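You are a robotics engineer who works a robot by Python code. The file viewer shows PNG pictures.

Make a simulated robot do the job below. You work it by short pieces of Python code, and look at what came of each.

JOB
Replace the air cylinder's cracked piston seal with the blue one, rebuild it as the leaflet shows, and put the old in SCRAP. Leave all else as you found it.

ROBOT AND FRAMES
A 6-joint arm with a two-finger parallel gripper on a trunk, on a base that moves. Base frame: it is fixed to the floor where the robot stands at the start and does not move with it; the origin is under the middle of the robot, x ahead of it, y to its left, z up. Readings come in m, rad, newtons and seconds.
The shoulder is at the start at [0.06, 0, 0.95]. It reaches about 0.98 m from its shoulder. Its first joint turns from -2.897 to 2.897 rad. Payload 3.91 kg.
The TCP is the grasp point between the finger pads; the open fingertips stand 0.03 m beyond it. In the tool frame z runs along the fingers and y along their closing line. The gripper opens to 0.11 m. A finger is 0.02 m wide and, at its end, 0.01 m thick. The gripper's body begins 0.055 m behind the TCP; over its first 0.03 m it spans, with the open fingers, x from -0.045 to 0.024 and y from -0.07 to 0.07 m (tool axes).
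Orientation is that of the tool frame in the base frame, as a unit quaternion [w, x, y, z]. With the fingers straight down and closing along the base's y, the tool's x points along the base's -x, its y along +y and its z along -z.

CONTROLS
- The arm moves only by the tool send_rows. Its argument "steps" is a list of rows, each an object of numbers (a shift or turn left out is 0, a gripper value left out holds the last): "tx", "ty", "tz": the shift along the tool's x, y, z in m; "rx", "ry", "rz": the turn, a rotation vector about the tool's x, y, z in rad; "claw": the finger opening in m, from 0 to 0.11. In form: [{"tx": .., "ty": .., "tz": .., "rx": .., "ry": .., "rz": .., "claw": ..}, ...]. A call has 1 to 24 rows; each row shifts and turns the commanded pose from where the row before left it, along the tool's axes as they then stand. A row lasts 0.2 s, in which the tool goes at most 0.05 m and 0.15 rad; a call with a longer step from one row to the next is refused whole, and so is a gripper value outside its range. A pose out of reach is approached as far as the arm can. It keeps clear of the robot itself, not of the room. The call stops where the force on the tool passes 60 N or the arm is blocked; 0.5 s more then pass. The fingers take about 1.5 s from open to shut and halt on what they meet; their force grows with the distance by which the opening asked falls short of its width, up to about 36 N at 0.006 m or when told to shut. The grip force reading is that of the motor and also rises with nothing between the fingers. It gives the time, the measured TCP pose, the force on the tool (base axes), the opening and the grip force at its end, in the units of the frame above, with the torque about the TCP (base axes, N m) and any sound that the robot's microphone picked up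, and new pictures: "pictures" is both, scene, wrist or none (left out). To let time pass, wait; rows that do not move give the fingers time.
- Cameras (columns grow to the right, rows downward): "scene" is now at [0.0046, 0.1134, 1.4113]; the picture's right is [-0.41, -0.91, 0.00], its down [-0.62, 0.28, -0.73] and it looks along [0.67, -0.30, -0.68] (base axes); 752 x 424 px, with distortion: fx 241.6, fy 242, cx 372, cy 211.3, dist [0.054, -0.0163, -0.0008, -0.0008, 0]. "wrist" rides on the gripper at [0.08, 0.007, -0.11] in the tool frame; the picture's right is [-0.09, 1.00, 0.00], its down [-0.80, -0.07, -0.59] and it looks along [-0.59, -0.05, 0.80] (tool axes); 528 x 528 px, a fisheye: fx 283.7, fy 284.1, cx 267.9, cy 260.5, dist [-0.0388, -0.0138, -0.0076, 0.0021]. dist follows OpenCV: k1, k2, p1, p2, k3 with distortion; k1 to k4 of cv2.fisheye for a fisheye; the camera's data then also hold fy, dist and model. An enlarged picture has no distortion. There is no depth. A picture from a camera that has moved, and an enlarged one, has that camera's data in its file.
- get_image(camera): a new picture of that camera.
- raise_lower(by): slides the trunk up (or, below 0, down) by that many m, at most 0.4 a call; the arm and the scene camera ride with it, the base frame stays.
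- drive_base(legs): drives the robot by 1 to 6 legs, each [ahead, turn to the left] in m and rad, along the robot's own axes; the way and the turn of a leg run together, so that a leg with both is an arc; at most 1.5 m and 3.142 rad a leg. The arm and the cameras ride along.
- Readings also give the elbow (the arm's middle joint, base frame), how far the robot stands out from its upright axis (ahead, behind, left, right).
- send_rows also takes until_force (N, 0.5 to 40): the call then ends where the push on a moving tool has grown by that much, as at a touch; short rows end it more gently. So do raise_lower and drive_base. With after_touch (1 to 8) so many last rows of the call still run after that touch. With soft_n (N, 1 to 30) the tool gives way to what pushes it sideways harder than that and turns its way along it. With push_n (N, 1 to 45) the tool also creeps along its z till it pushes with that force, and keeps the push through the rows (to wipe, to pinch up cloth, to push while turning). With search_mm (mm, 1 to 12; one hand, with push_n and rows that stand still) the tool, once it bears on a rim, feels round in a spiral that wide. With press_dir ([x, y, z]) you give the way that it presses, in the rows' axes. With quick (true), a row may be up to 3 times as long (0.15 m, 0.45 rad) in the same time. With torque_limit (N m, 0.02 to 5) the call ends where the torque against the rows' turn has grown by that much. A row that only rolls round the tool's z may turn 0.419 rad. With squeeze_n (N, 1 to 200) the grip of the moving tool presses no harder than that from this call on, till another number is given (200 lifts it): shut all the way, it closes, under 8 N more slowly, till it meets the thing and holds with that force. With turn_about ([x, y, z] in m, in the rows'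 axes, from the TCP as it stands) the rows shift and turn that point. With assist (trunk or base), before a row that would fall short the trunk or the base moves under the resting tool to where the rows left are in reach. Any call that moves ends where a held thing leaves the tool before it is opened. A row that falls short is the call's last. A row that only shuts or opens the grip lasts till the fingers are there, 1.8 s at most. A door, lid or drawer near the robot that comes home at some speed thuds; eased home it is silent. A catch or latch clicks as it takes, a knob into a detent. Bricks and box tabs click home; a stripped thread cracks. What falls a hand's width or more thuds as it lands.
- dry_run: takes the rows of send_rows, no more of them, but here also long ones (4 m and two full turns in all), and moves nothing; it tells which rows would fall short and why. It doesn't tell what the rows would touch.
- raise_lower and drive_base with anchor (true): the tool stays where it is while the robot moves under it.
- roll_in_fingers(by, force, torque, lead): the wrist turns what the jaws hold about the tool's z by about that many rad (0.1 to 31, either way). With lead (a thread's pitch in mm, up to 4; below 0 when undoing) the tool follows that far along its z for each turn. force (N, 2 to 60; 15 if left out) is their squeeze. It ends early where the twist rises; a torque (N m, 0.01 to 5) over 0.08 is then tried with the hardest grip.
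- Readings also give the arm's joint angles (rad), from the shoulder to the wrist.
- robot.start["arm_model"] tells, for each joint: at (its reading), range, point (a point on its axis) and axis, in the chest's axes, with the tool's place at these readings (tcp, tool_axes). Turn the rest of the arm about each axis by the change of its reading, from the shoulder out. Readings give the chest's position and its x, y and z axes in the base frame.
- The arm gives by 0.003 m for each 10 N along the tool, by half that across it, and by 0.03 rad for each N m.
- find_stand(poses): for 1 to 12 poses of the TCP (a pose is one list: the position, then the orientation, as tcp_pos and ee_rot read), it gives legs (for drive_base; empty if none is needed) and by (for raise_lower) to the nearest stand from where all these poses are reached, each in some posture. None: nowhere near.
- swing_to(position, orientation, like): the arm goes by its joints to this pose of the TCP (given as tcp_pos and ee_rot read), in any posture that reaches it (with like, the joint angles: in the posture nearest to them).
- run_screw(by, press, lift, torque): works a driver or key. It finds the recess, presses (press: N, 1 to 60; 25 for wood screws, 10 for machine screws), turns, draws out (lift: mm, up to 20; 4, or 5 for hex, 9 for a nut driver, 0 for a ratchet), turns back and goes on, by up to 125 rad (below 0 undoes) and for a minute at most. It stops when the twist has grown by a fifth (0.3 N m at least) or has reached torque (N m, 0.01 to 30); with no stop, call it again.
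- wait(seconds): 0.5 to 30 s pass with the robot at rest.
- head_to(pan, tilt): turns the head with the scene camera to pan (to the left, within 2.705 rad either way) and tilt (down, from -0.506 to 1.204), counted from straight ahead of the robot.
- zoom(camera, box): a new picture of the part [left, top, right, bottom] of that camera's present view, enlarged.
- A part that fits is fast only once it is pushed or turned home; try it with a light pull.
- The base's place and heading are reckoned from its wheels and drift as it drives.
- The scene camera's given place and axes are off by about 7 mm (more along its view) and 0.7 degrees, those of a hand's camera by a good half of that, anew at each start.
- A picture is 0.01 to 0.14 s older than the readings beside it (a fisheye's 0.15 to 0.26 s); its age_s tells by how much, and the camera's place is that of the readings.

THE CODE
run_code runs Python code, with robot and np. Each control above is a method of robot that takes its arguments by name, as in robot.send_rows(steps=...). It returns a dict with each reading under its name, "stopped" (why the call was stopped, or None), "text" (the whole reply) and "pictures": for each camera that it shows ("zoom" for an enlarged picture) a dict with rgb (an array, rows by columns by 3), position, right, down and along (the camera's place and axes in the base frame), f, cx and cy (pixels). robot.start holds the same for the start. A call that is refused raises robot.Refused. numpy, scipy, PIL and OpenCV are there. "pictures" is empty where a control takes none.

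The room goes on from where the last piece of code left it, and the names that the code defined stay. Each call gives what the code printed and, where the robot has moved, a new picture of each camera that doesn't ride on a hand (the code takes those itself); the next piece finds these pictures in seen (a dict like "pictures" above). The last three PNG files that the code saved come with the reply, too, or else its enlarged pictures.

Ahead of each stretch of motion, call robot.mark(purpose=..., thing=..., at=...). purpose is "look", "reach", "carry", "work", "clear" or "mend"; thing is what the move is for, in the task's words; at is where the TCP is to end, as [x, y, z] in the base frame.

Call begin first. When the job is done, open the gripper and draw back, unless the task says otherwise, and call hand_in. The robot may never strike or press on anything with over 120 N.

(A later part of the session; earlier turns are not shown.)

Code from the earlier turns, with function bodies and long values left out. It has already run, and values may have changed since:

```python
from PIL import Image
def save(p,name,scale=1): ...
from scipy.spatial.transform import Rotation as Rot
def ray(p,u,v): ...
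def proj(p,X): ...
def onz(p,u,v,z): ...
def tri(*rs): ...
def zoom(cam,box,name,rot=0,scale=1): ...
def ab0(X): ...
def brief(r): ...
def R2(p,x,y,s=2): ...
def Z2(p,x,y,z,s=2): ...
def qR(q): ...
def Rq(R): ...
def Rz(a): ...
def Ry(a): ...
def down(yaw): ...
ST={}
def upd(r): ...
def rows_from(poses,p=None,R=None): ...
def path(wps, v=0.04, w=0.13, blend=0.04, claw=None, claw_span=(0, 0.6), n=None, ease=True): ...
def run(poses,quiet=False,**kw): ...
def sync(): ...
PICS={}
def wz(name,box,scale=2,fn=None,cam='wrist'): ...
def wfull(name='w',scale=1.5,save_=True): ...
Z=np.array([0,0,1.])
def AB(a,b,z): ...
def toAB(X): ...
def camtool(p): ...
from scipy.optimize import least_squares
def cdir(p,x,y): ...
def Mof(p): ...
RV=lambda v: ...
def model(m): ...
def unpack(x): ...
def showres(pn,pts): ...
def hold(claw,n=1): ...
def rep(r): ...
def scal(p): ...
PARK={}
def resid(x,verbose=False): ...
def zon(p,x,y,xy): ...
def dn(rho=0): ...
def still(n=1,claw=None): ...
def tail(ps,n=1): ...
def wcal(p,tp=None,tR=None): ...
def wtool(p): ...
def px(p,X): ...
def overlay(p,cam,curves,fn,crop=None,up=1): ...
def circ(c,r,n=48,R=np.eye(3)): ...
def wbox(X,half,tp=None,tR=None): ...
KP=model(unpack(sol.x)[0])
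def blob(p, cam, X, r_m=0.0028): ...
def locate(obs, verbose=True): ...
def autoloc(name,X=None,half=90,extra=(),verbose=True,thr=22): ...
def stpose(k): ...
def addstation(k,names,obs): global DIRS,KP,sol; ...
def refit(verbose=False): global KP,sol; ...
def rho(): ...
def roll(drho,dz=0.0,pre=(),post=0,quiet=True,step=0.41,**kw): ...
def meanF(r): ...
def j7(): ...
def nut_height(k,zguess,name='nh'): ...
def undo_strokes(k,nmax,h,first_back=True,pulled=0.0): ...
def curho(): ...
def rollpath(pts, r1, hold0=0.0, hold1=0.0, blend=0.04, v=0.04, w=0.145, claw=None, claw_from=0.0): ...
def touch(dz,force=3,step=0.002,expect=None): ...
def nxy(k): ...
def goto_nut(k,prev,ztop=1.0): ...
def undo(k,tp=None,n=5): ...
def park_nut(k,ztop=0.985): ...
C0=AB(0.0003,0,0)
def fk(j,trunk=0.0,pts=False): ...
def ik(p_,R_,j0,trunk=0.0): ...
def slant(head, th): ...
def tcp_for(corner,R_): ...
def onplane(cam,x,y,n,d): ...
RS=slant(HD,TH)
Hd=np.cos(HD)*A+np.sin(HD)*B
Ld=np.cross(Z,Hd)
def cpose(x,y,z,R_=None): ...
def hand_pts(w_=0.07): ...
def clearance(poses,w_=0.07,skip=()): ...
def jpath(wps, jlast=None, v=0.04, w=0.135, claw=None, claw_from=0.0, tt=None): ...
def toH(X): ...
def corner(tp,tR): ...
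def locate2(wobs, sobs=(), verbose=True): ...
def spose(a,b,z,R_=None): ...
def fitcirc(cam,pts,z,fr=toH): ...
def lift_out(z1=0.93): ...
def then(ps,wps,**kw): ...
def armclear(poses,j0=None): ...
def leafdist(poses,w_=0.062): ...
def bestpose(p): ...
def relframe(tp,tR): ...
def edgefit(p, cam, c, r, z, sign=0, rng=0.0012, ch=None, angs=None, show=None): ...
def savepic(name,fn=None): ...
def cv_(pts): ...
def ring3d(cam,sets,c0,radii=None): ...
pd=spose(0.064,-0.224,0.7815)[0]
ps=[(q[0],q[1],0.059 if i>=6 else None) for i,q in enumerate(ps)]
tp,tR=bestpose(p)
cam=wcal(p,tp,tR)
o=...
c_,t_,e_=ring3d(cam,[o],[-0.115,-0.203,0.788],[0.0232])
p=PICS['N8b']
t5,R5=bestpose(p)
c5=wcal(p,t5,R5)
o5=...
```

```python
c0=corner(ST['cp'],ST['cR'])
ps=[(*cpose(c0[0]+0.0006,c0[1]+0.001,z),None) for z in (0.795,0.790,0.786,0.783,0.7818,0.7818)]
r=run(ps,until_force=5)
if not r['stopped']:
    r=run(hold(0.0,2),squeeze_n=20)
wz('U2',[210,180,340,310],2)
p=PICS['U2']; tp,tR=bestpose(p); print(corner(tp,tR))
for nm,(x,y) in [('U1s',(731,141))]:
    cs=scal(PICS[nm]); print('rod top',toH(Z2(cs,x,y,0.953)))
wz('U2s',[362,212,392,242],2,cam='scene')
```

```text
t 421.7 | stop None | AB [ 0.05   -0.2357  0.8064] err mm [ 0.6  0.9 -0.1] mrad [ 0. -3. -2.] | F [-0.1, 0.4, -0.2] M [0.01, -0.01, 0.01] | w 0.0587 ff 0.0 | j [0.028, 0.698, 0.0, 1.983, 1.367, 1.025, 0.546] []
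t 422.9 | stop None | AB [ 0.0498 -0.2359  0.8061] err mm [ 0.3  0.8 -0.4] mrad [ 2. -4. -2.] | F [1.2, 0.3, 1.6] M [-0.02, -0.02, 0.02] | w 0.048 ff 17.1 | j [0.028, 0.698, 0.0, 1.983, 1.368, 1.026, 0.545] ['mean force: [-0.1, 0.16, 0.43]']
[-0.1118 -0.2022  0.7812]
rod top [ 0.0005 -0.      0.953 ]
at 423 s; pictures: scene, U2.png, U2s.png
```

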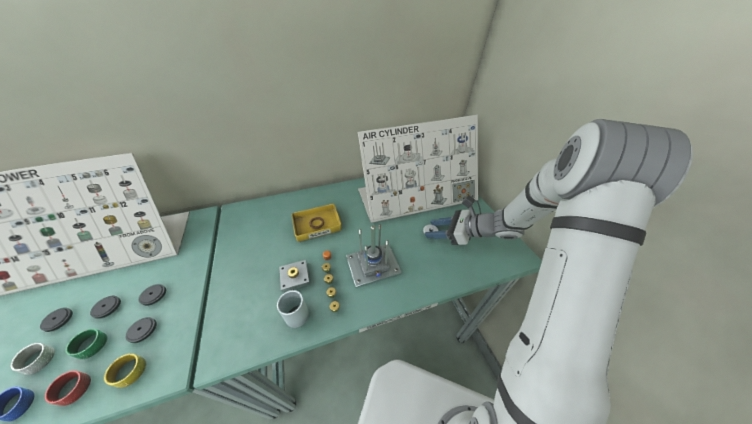

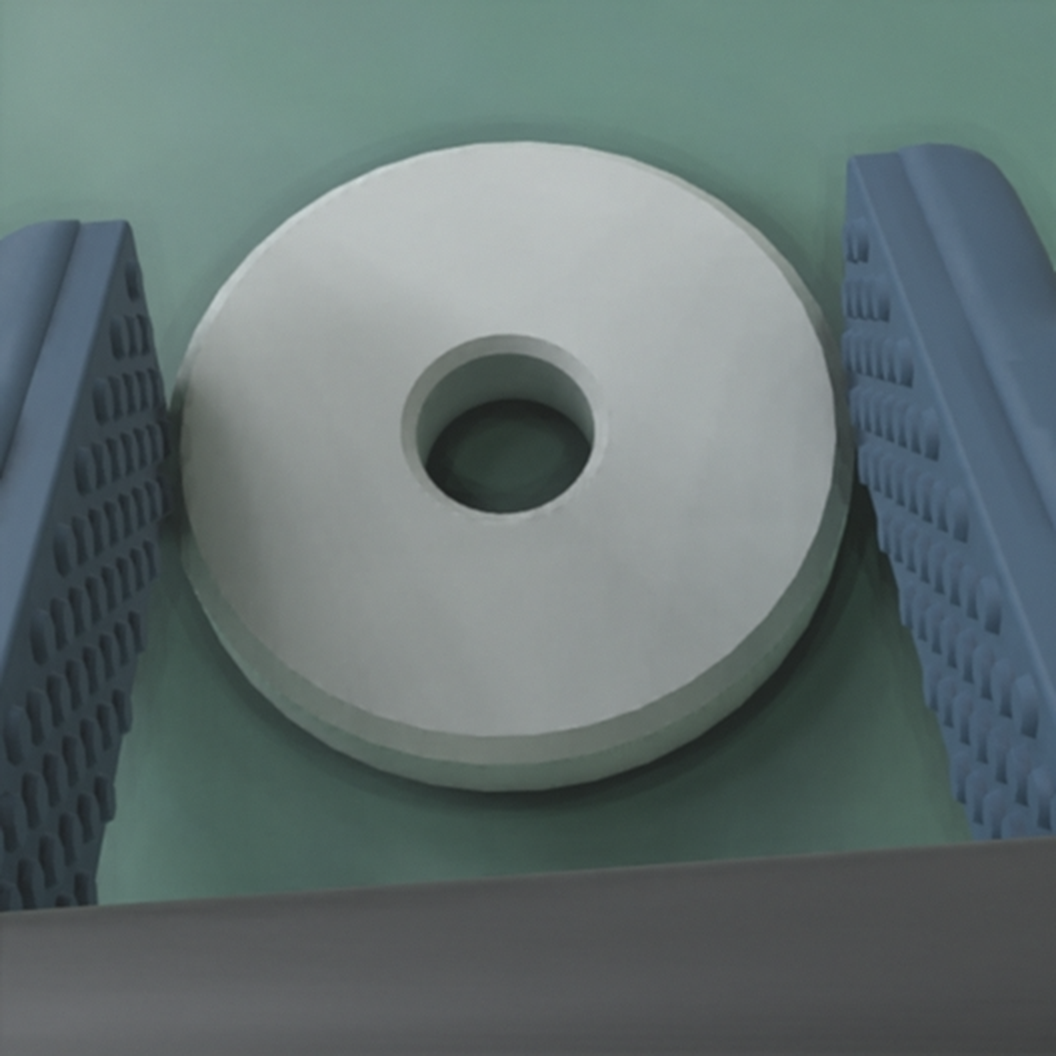

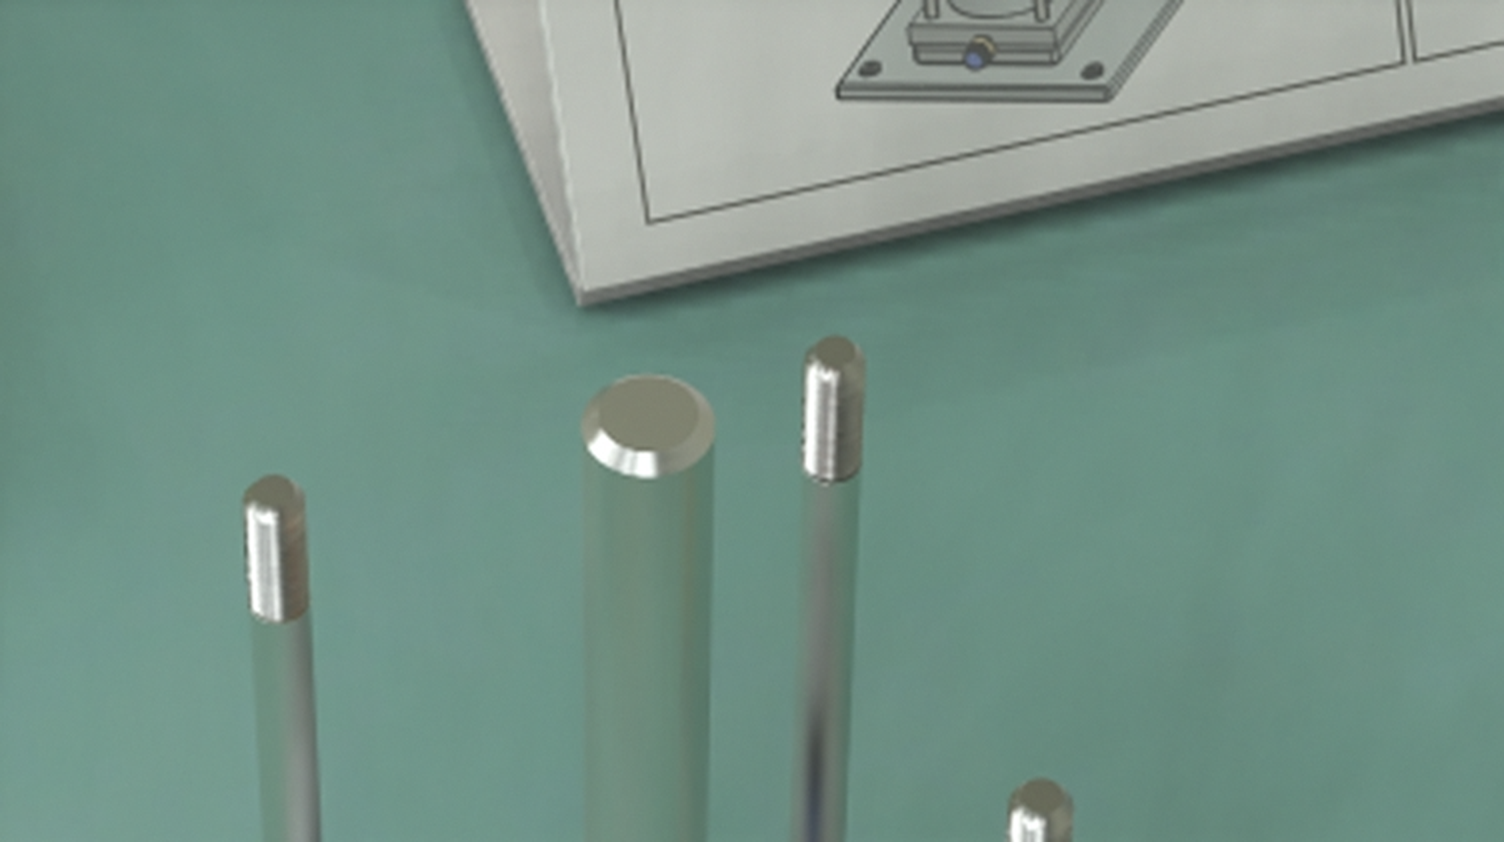

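```python
cs=scal(PICS['U2s']); ROD=toH(Z2(cs,648,412,0.953)); print('rod top',ROD)
cam=wcal(PICS['U2'],ST['cp'],ST['cR'])
oU=[(183,445),(208,328),(294,222),(400,164),(528,142),(650,168),(760,243),(820,338),(835,438),(805,553),(715,662),(610,720),(492,736),(370,708),(263,636),(200,540)]
c_,t_,e_=ring3d(cam,[oU],[-0.115,-0.203,0.788],[0.0232]); print(c_-corner(ST['cp'],ST['cR']),t_,e_)
robot.mark(purpose='carry',thing='top disc',at=list(cpose(0.0025,0,0.848)[0]))
c0=corner(ST['cp'],ST['cR'])
ps=path([cpose(c0[0],c0[1],0.83),cpose(-0.085,-0.13,0.965),cpose(0.0026,-0.0003,0.985),cpose(0.0026,-0.0003,0.960)],blend=[0.03,0.05,0.012],v=0.038)
print(len(ps),clearance(ps,0.049),armclear(ps)); print([np.round(corner(q[0],q[1]),3).tolist() for q in ps])
r=run(tail(ps,3))
print(corner(ST['p'],ST['R']))
wz('U3w',[150,85,400,335],2); wz('U3',[210,180,340,310],2); wz('U3t',[355,210,395,250],2,cam='scene')
```

```text
rod top [0.0003 0.0001 0.953 ]
[-0.0024  0.      0.0065] [1.1374 0.174 ] 8.904383159166643e-05
12 {'rod': (0.0195, 11), 'tieFL': (0.0391, 11), 'tieBR': (0.0391, 11), 'table': (0.0156, 0)} ('forearm rod 0.167 wall 0.112 ik 0.0000', array([-0.4 ,  0.  ,  0.  ,  1.98,  1.25,  0.82,  0.58]), array([0.03, 0.67, 0.  , 2.38, 1.5 , 1.06, 1.01]), 'max step 0.09')
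[[-0.113, -0.202, 0.795], [-0.112, -0.201, 0.822], [-0.107, -0.189, 0.856], [-0.101, -0.172, 0.888], [-0.094, -0.155, 0.919], [-0.085, -0.134, 0.948], [-0.069, -0.107, 0.966], [-0.049, -0.077, 0.973], [-0.029, -0.047, 0.978], [-0.009, -0.017, 0.982], [0.003, -0.0, 0.973], [0.003, -0.0, 0.96]]
t 426.1 | stop None | AB [-0.0103 -0.0129  0.9846] err mm [ 1.  -1.  -0.1] mrad [ 2. -4.  8.] | F [-0.3, 0.3, -0.3] M [0.0, -0.03, 0.01] | w 0.048 ff 17.4 | j [-0.396, 0.033, 0.0, 2.386, 1.501, 0.827, 0.901] ['mean force: [0.22, -0.12, -0.38]']
[ 0.0032 -0.0014  0.96  ]
at 426 s; pictures: scene, U3w.png, U3.png, U3t.png
```

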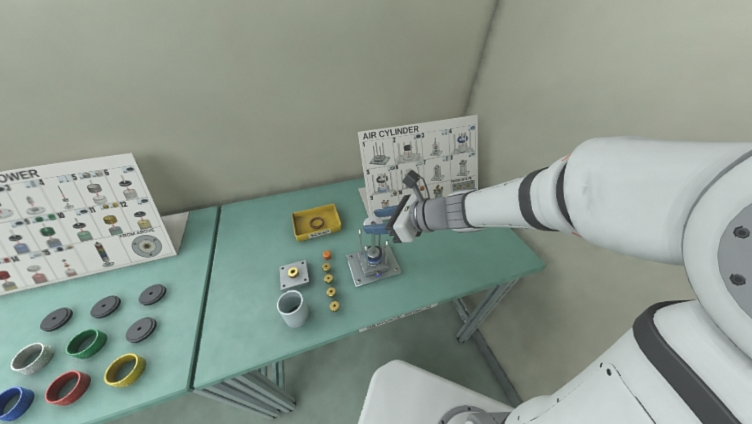

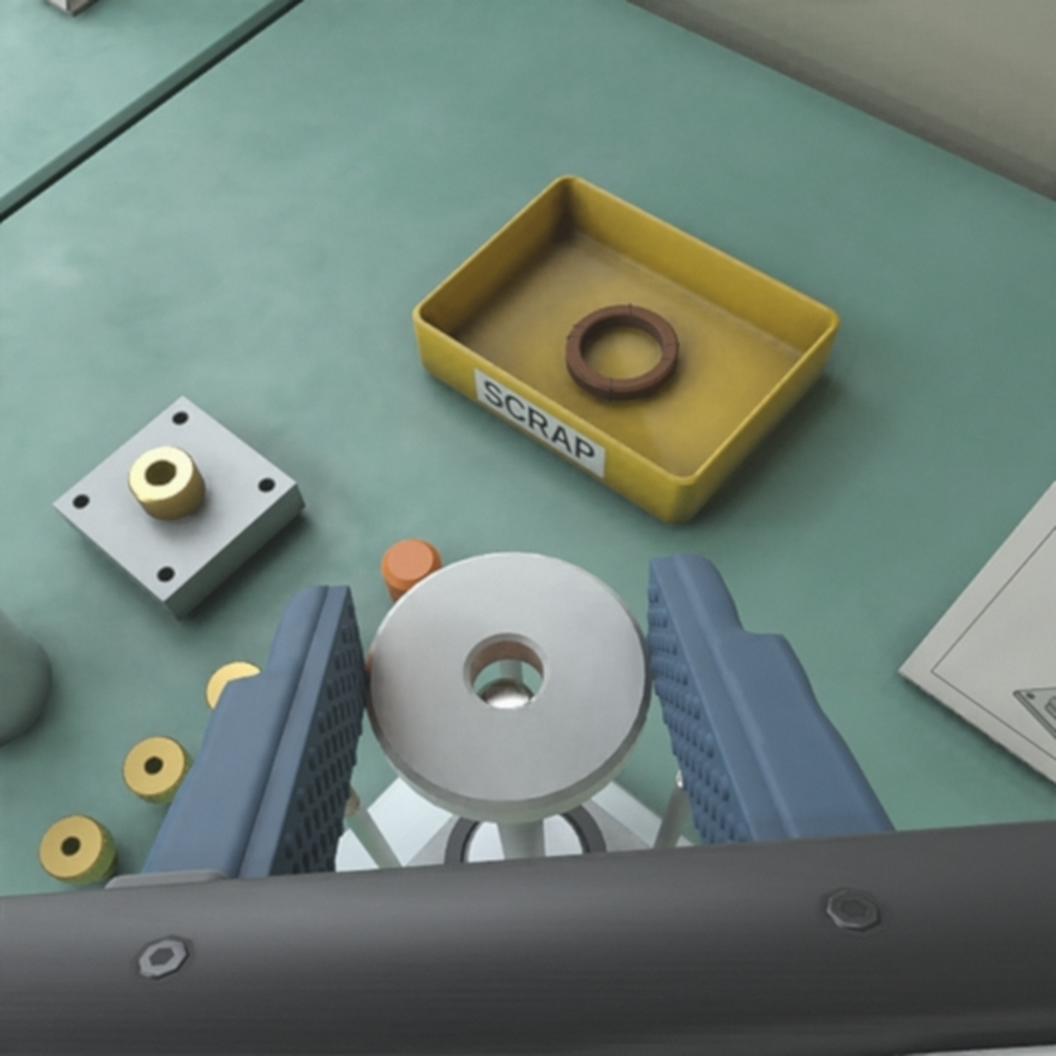

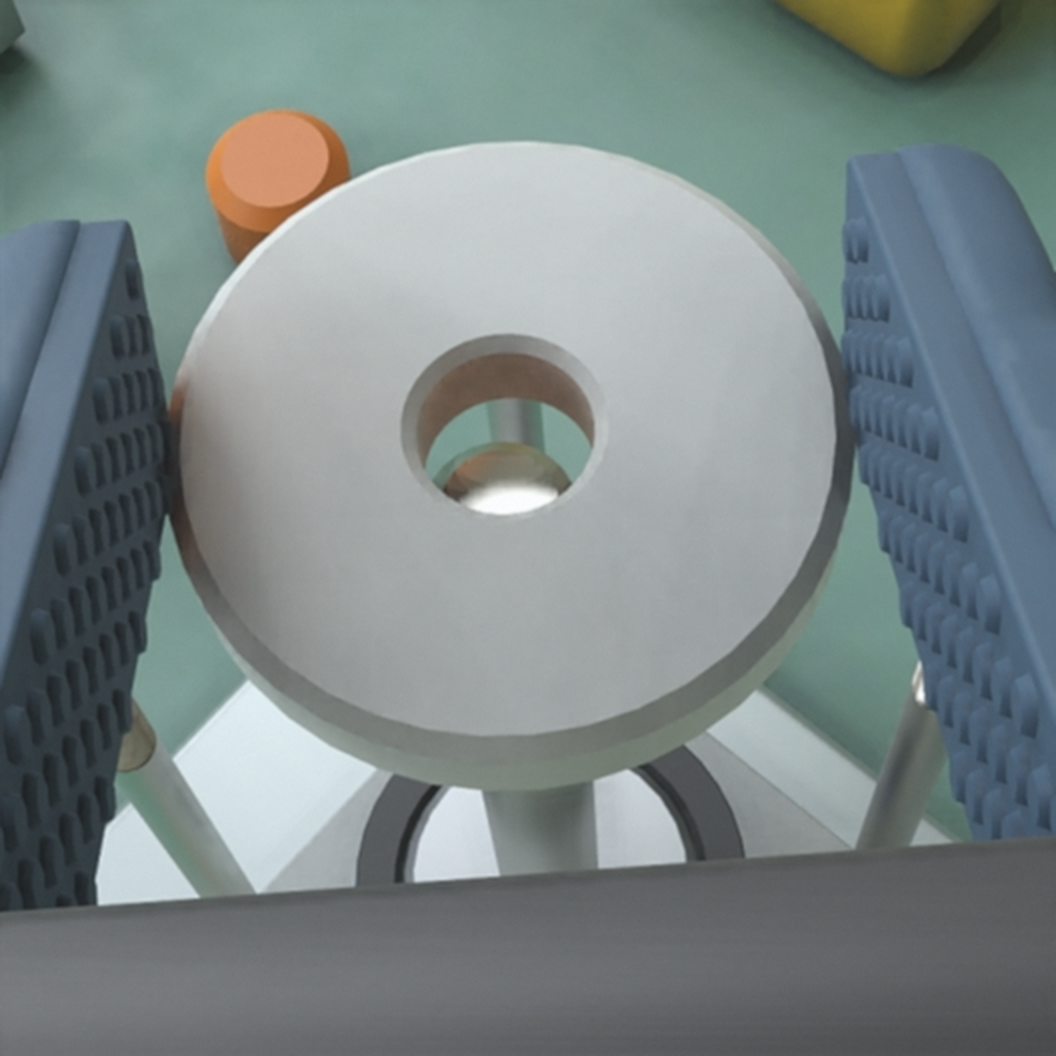

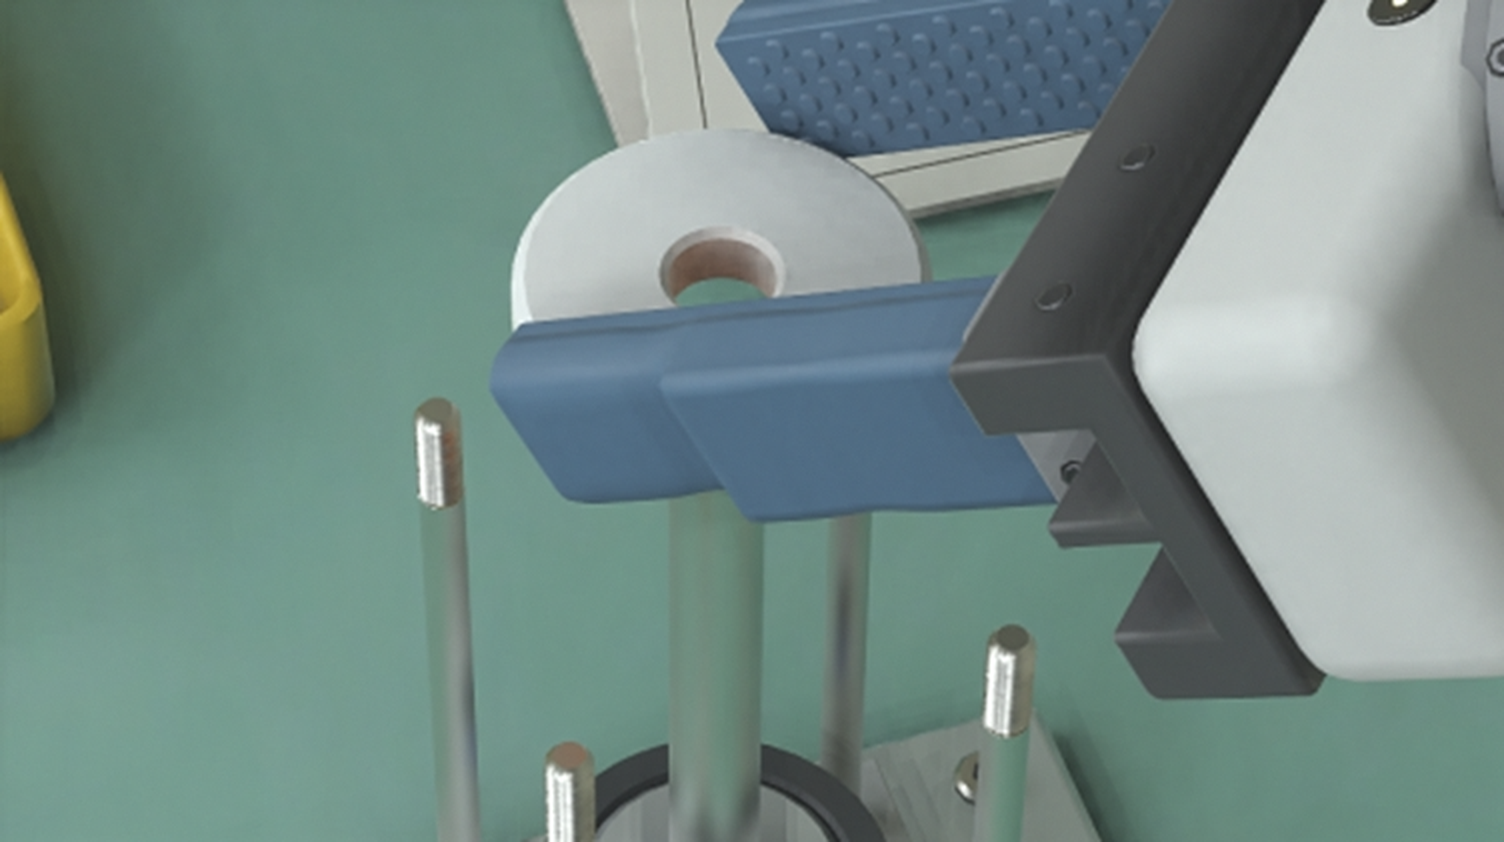

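```python
p=PICS['U3']; tp,tR=bestpose(p); cam=wcal(p,tp,tR); cb=corner(tp,tR); print('hand',cb)
zt=cb[2]+0.0063
hole=[(401,430),(415,380),(455,345),(510,334),(565,348),(600,385),(608,425),(595,475),(555,510),(500,520),(450,505),(413,470)]
print('hole wrist',fitcirc(cam,hole,zt))
cs=scal(PICS['U3t'])
hs=[(660,275),(675,243),(722,226),(768,240),(785,272),(775,296),(668,298)]
for dz in (-0.001,0,0.001): print('hole scene',round(zt+dz,4),fitcirc(cs,hs,zt+dz))
print('pad',px(cs,tp+tR@np.array((0.0096,-(ST['w']/2+0.001),0.03))),px(cs,tp+tR@np.array((0.0096,(ST['w']/2+0.001),0.03))))
rodpts=[(443,485),(458,461),(482,447),(510,442),(540,450),(560,464),(570,480)]
W=np.array([toH(Z2(cam,x,y,0.9515))[:2] for x,y in rodpts])
s=least_squares(lambda c:np.hypot(*(W-c).T)-0.006,[0,0],x_scale=0.001); print('rod wrist',s.x,np.abs(s.fun).max())
RT=C0*[1,1,0]+Hd*ROD[0]+Ld*ROD[1]
overlay(p,cam,[(circ(RT+Z*0.9515,0.006,36),(255,0,0)),(circ(RT+Z*0.953,0.0045,36),(0,255,0))],'ov.png',crop=(350,300,680,600))
Image.open('ov.png').resize((990,900),Image.BICUBIC).save('ov.png')
```

```text
hand [ 0.0033 -0.0014  0.9601]
hole wrist (array([ 0.0008, -0.0013,  0.0074]), np.float64(0.00016368272909504655))
hole scene 0.9654 (array([ 0.0005, -0.0013,  0.0073]), np.float64(0.0001618220161788697))
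hole scene 0.9664 (array([ 0.0001, -0.0005,  0.0073]), np.float64(0.0001614595532512331))
hole scene 0.9674 (array([-0.0003,  0.0003,  0.0073]), np.float64(0.00016109691465598756))
pad [[520.1919 314.0015]] [[715.2623  31.8615]]
rod wrist [ 0.0008 -0.0006] 0.00039621503917734377
at 426 s; pictures: ov.png
```

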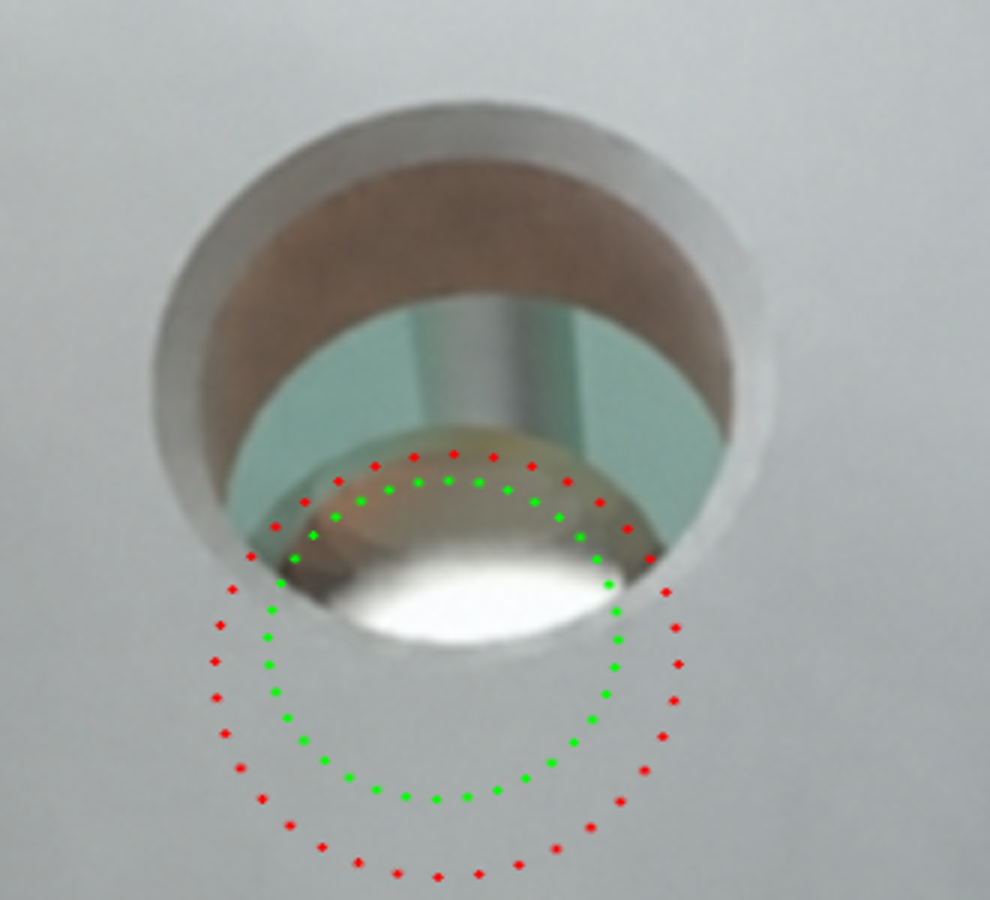

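```python
zs=list(np.linspace(0.960,0.944,7)[1:])+list(np.linspace(0.944,0.856,19)[1:])
ps=[(*cpose(0.0025+0.0003*min(1,(0.96-z)/0.05),-0.0001-0.0004*min(1,(0.96-z)/0.05),z),None) for z in zs]
r=run(ps,until_force=6)
print(corner(ST['p'],ST['R']))
wz('U4w',[150,85,400,335],2); wz('U4',[210,180,340,310],2); wz('U4t',[355,225,395,275],2,cam='scene')
```

```text
t 431.3 | stop None | AB [-0.0103 -0.0115  0.8807] err mm [ 1.2  0.4 -0. ] mrad [ 1. -3.  5.] | F [-0.2, 0.2, -1.1] M [-0.04, -0.02, 0.0] | w 0.048 ff 17.5 | j [-0.396, 0.293, 0.0, 2.47, 1.812, 0.857, 0.44] []
[ 0.0042 -0.0005  0.856 ]
at 431 s; pictures: scene, U4w.png, U4.png, U4t.png
```

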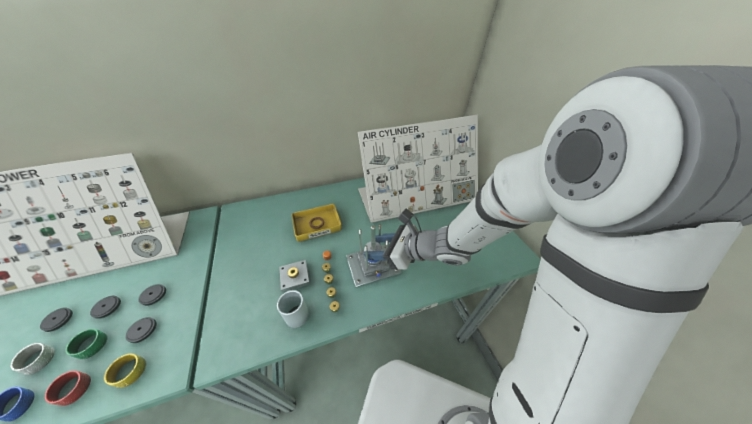

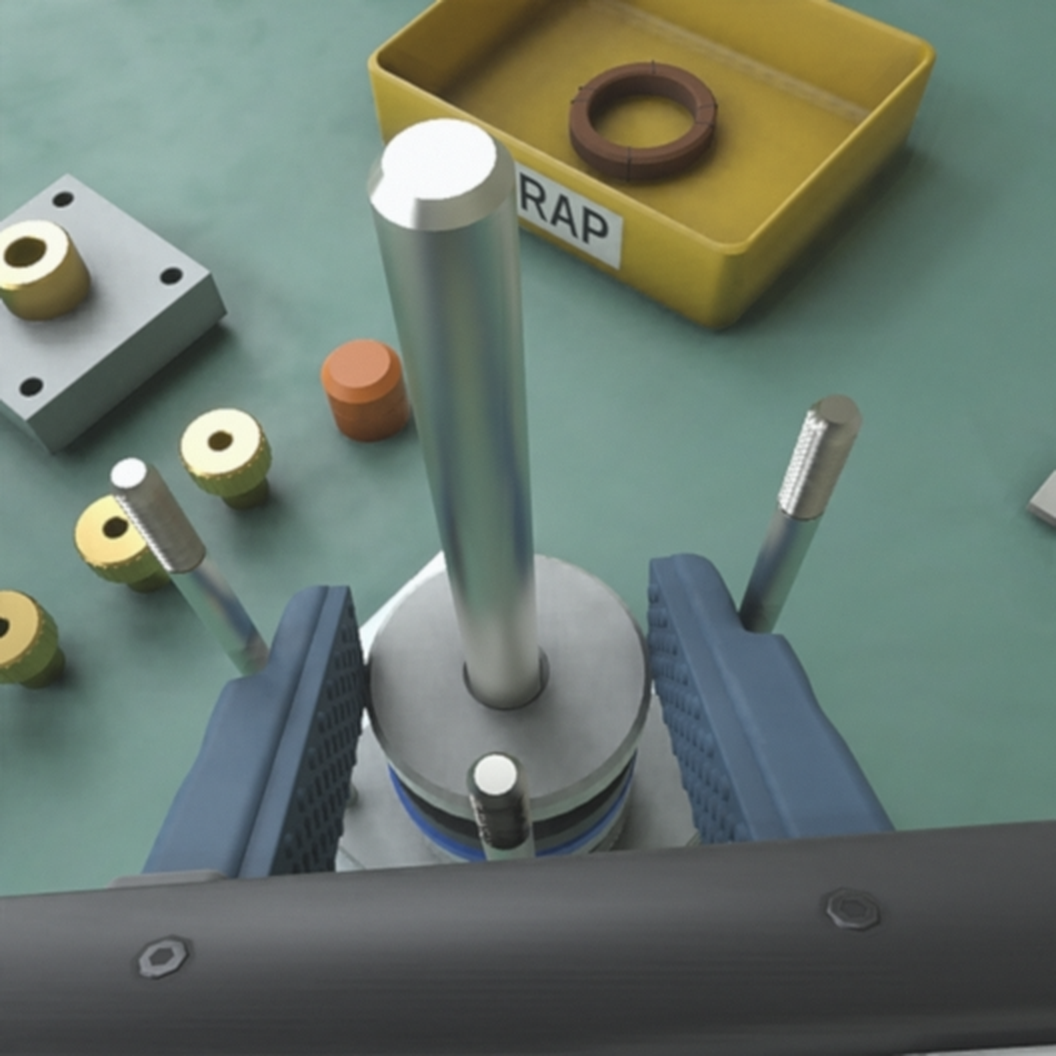

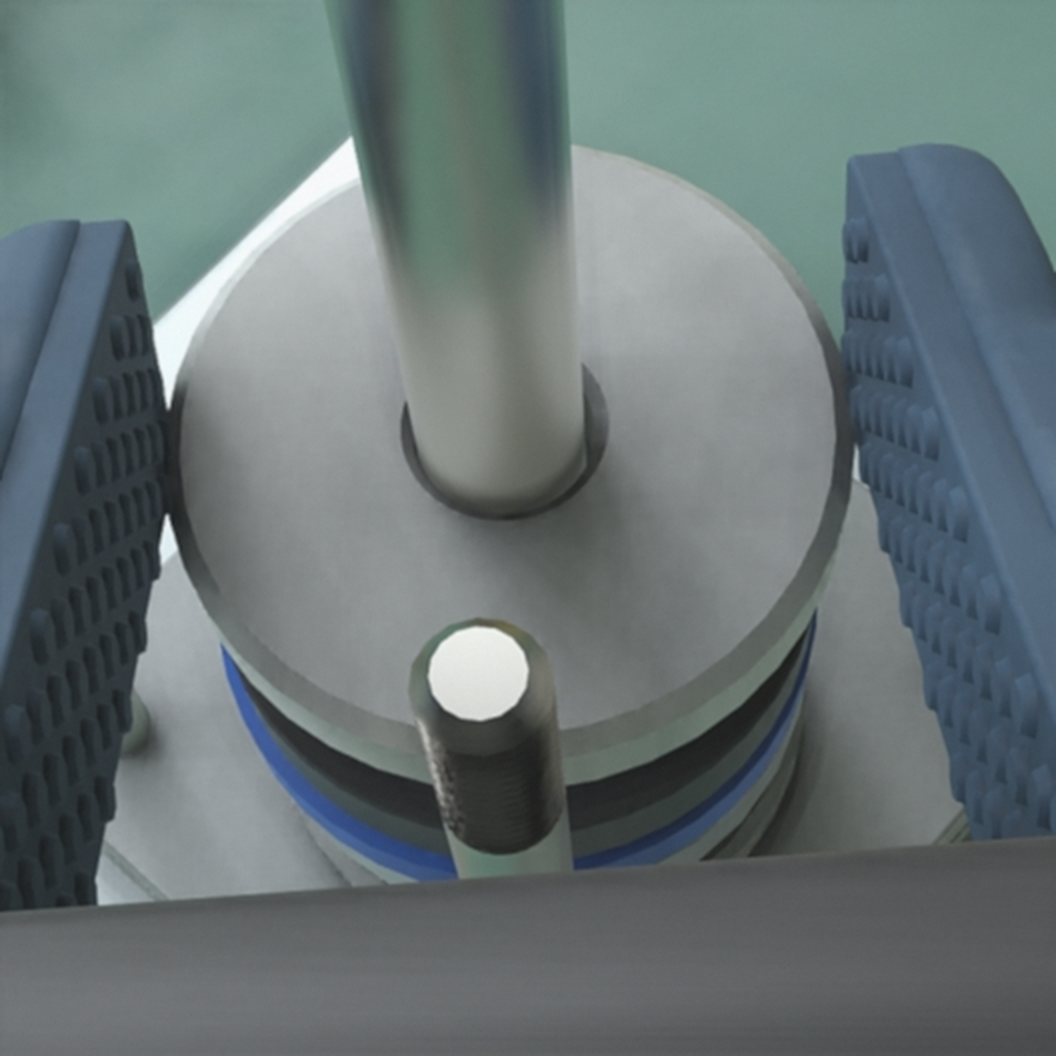

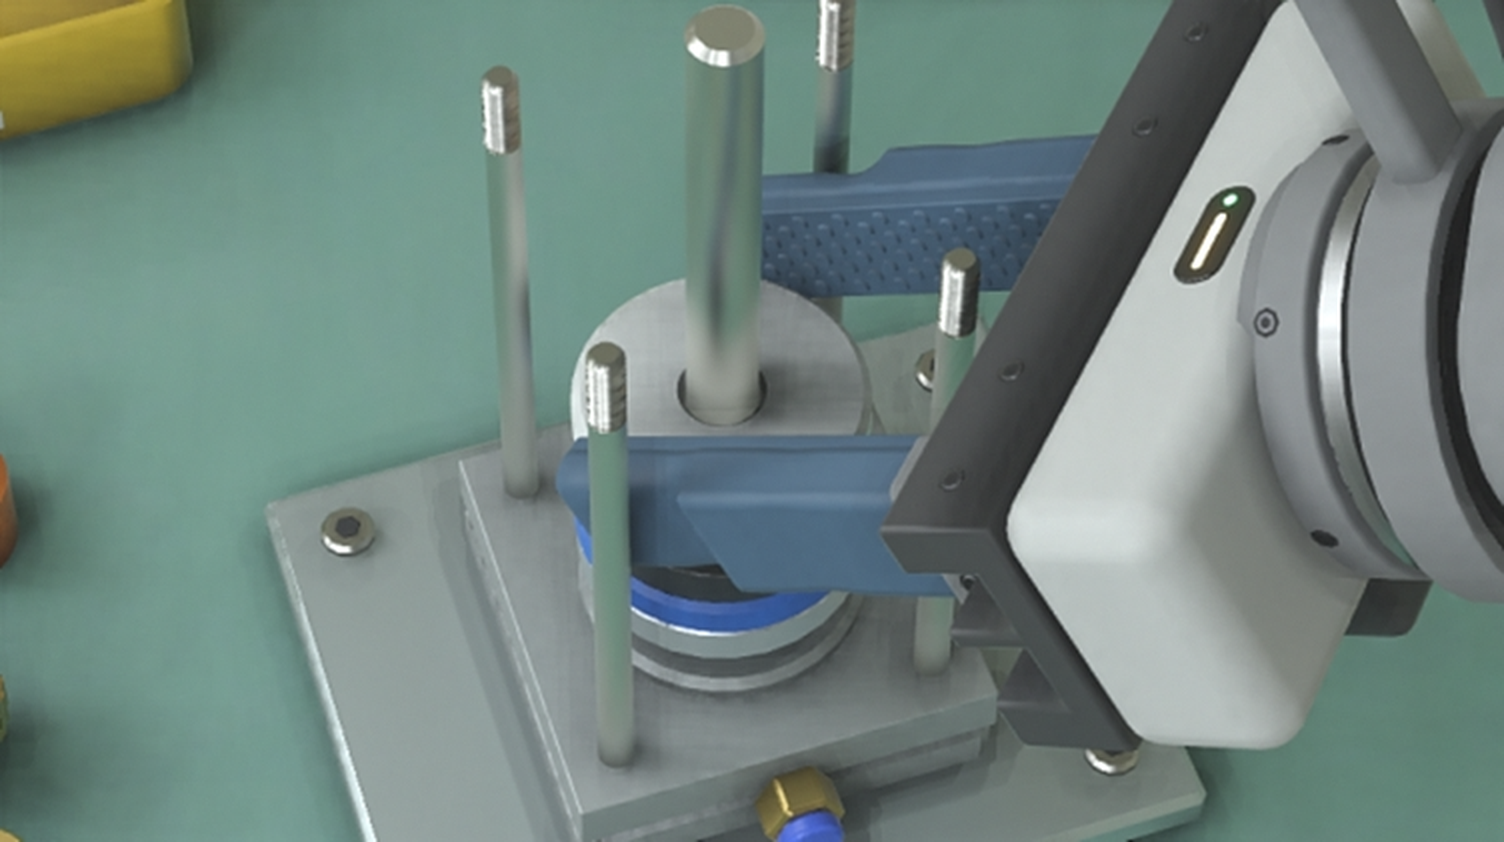

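```python
ps=[(*cpose(0.0026,-0.0003,z),None) for z in np.linspace(0.856,0.8445,8)[1:]]
r=run(tail(ps,2),until_force=5)
print(corner(ST['p'],ST['R']))
wz('U5w',[150,85,400,335],2); wz('U5',[210,180,340,310],2); savepic('N5b')
```

```text
t 433.3 | stop stopped in row 8: the force on the tool changed by as much as was asked; the commanded pose now lies on the row's line, as far along as the tool got | AB [-0.0118 -0.0113  0.8732] err mm [0.2 1.  4. ] mrad [ 1. -4.  5.] | F [-0.2, -0.4, 1.4] M [0.04, -0.04, 0.0] | w 0.048 ff 16.9 | j [-0.398, 0.316, 0.0, 2.475, 1.836, 0.864, 0.405] ["stopped in row 8: the force on the tool changed by as much as was asked; the commanded pose now lies on the row's line, as far along as the tool got"]
[0.0033 0.0006 0.8486]
at 433 s; pictures: scene, U5w.png, U5.png, N5b_v.png
```

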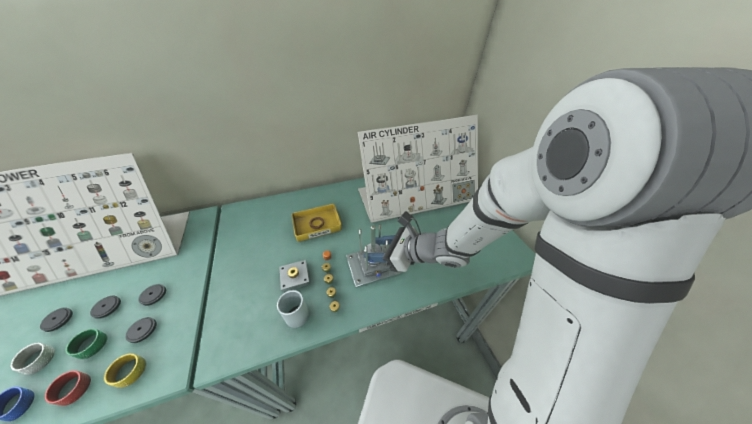

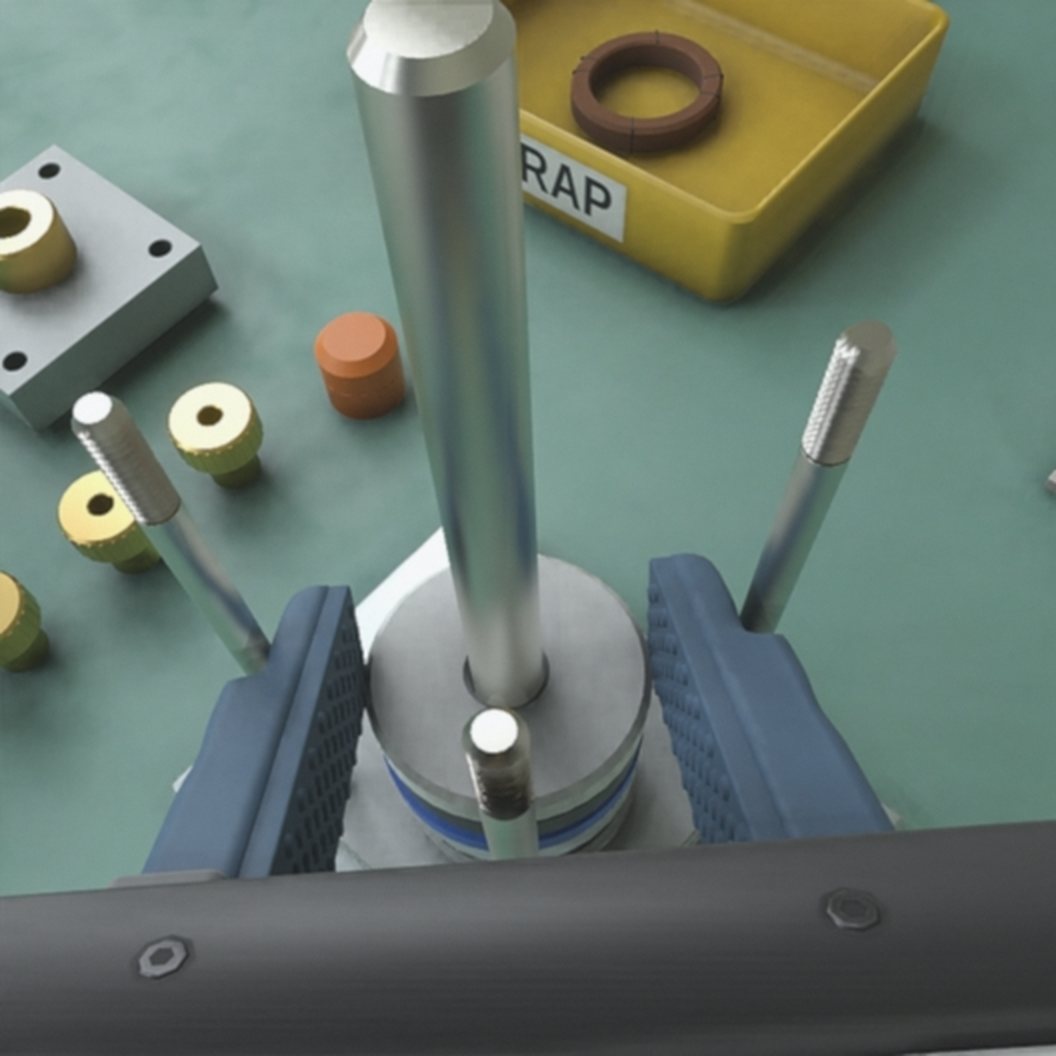

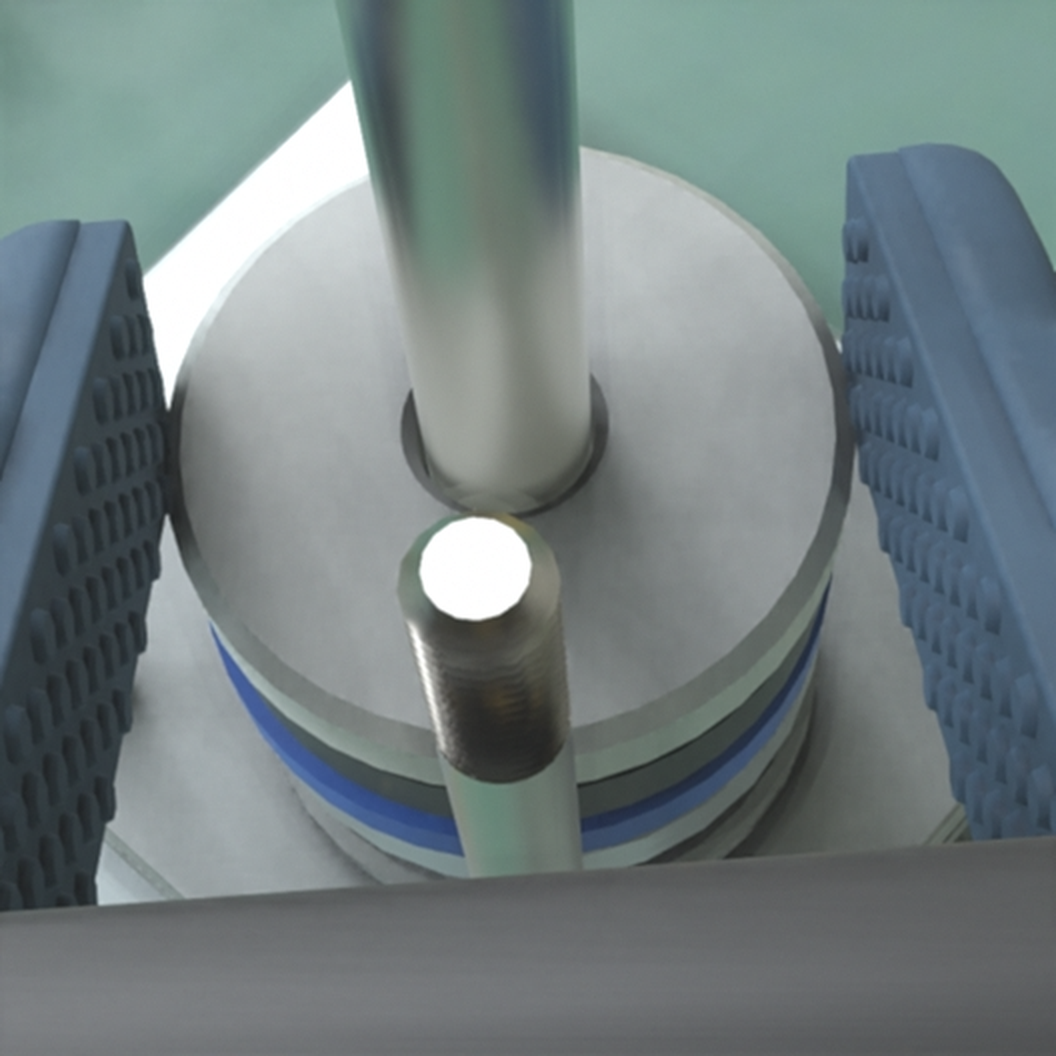

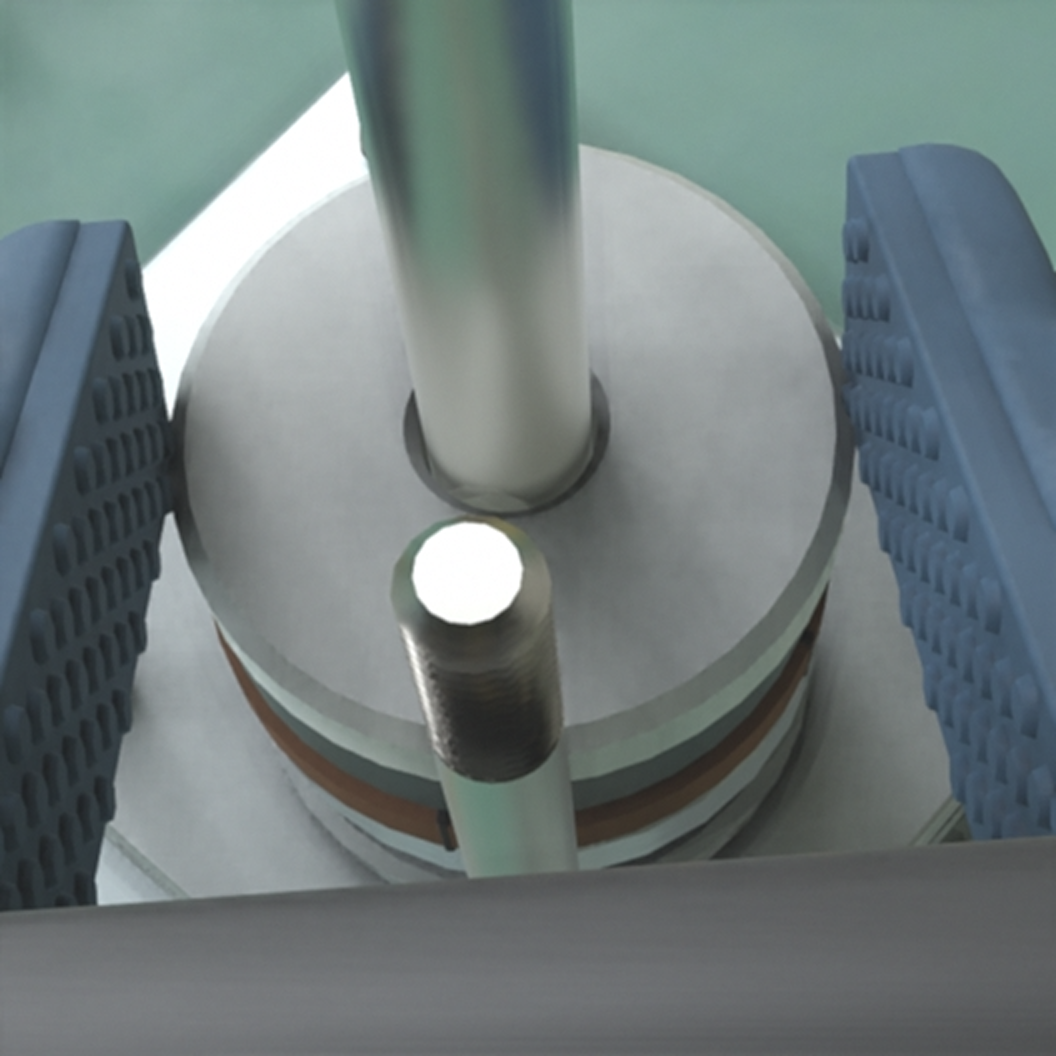

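```python
ST['cp']=cpose(0.0028,0.0002,0.8483)[0]
pb=PARK['barrel'][0].copy(); print(toAB(pb), np.round(Rot.from_matrix(PARK['barrel'][1]@dn(0).T).as_rotvec()*1000,1))
ps0=path([cpose(-0.014,0,0.863),cpose(-0.02,0,0.93)],v=0.025,blend=0.008,ease=False)
sv=(ST['cp'].copy(),ST['cR'].copy(),ST['r'])
jtop=[-0.9,0.2,0,2.2,0,0.75,0.5]
W1=cpose(-0.014,0,0.863); W2=cpose(-0.022,0,0.93); W3=cpose(-0.028,0.0,0.985)
j3,_=ik(W3[0],W3[1],np.array(ST['r']['joint angles'])); j5,e5=ik(pb*[1,1,0]+Z*0.99,dn(0),np.array(jtop)); print(j3.round(2),j5.round(2),e5)
ps=jpath([W1,W2,W3,(pb*[1,1,0]+Z*0.99,dn(0),j5),(pb*[1,1,0]+Z*0.915,dn(0),j5)],v=0.04,w=0.14)
print(clearance(ps,0.0513),armclear(ps),leafdist(ps))
print([np.round(toAB(q[0]),3).tolist() for q in ps])
print([np.round(corner(q[0],q[1]),3).tolist() for q in ps[:8]])
savepic('M5'); savepic('M2')
```

```text
[-0.08    0.23    0.8748] [0. 0. 0.]
[-0.31 -0.05  0.    2.39  1.37  0.89  1.01] [-1.32  0.19  0.    1.86 -0.    1.09  0.65] 1.865248440627236e-09
rows 26 joint range [-1.32 -0.05  0.    1.86 -0.    0.86  0.42] [-0.31  0.31  0.    2.49  1.83  1.09  1.01]
{'rod': (0.0191, 0), 'barrel': (0.024, 25), 'tieFL': (0.0024, 0), 'tieFR': (0.0207, 0), 'tieBR': (0.0012, 0)} ('forearm rod 0.133 wall 0.314 ik 0.0000', array([-1.32, -0.05,  0.  ,  1.86, -0.  ,  0.86,  0.44]), array([-0.31,  0.28,  0.  ,  2.48,  1.79,  1.09,  1.01]), 'max step 0.18') 0.164
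[[-0.019, -0.02, 0.881], [-0.027, -0.026, 0.907], [-0.028, -0.028, 0.945], [-0.031, -0.032, 0.984], [-0.034, -0.034, 1.011], [-0.035, -0.029, 1.014], [-0.036, -0.021, 1.016], [-0.038, -0.011, 1.017], [-0.039, -0.0, 1.018], [-0.041, 0.012, 1.018], [-0.043, 0.025, 1.019], [-0.045, 0.038, 1.019], [-0.047, 0.052, 1.019], [-0.049, 0.066, 1.02], [-0.051, 0.081, 1.02], [-0.053, 0.096, 1.02], [-0.055, 0.113, 1.021], [-0.058, 0.13, 1.021], [-0.062, 0.147, 1.021], [-0.065, 0.166, 1.02], [-0.07, 0.186, 1.018], [-0.075, 0.207, 1.013], [-0.08, 0.229, 0.996], [-0.079, 0.231, 0.957], [-0.079, 0.231, 0.928], [-0.08, 0.23, 0.915]]
[[-0.008, -0.0, 0.856], [-0.018, 0.001, 0.882], [-0.021, 0.0, 0.921], [-0.025, -0.001, 0.959], [-0.028, 0.0, 0.986], [-0.028, 0.004, 0.988], [-0.024, 0.011, 0.989], [-0.019, 0.02, 0.99]]
at 433 s; pictures: M5_v.png, M2_v.png
```

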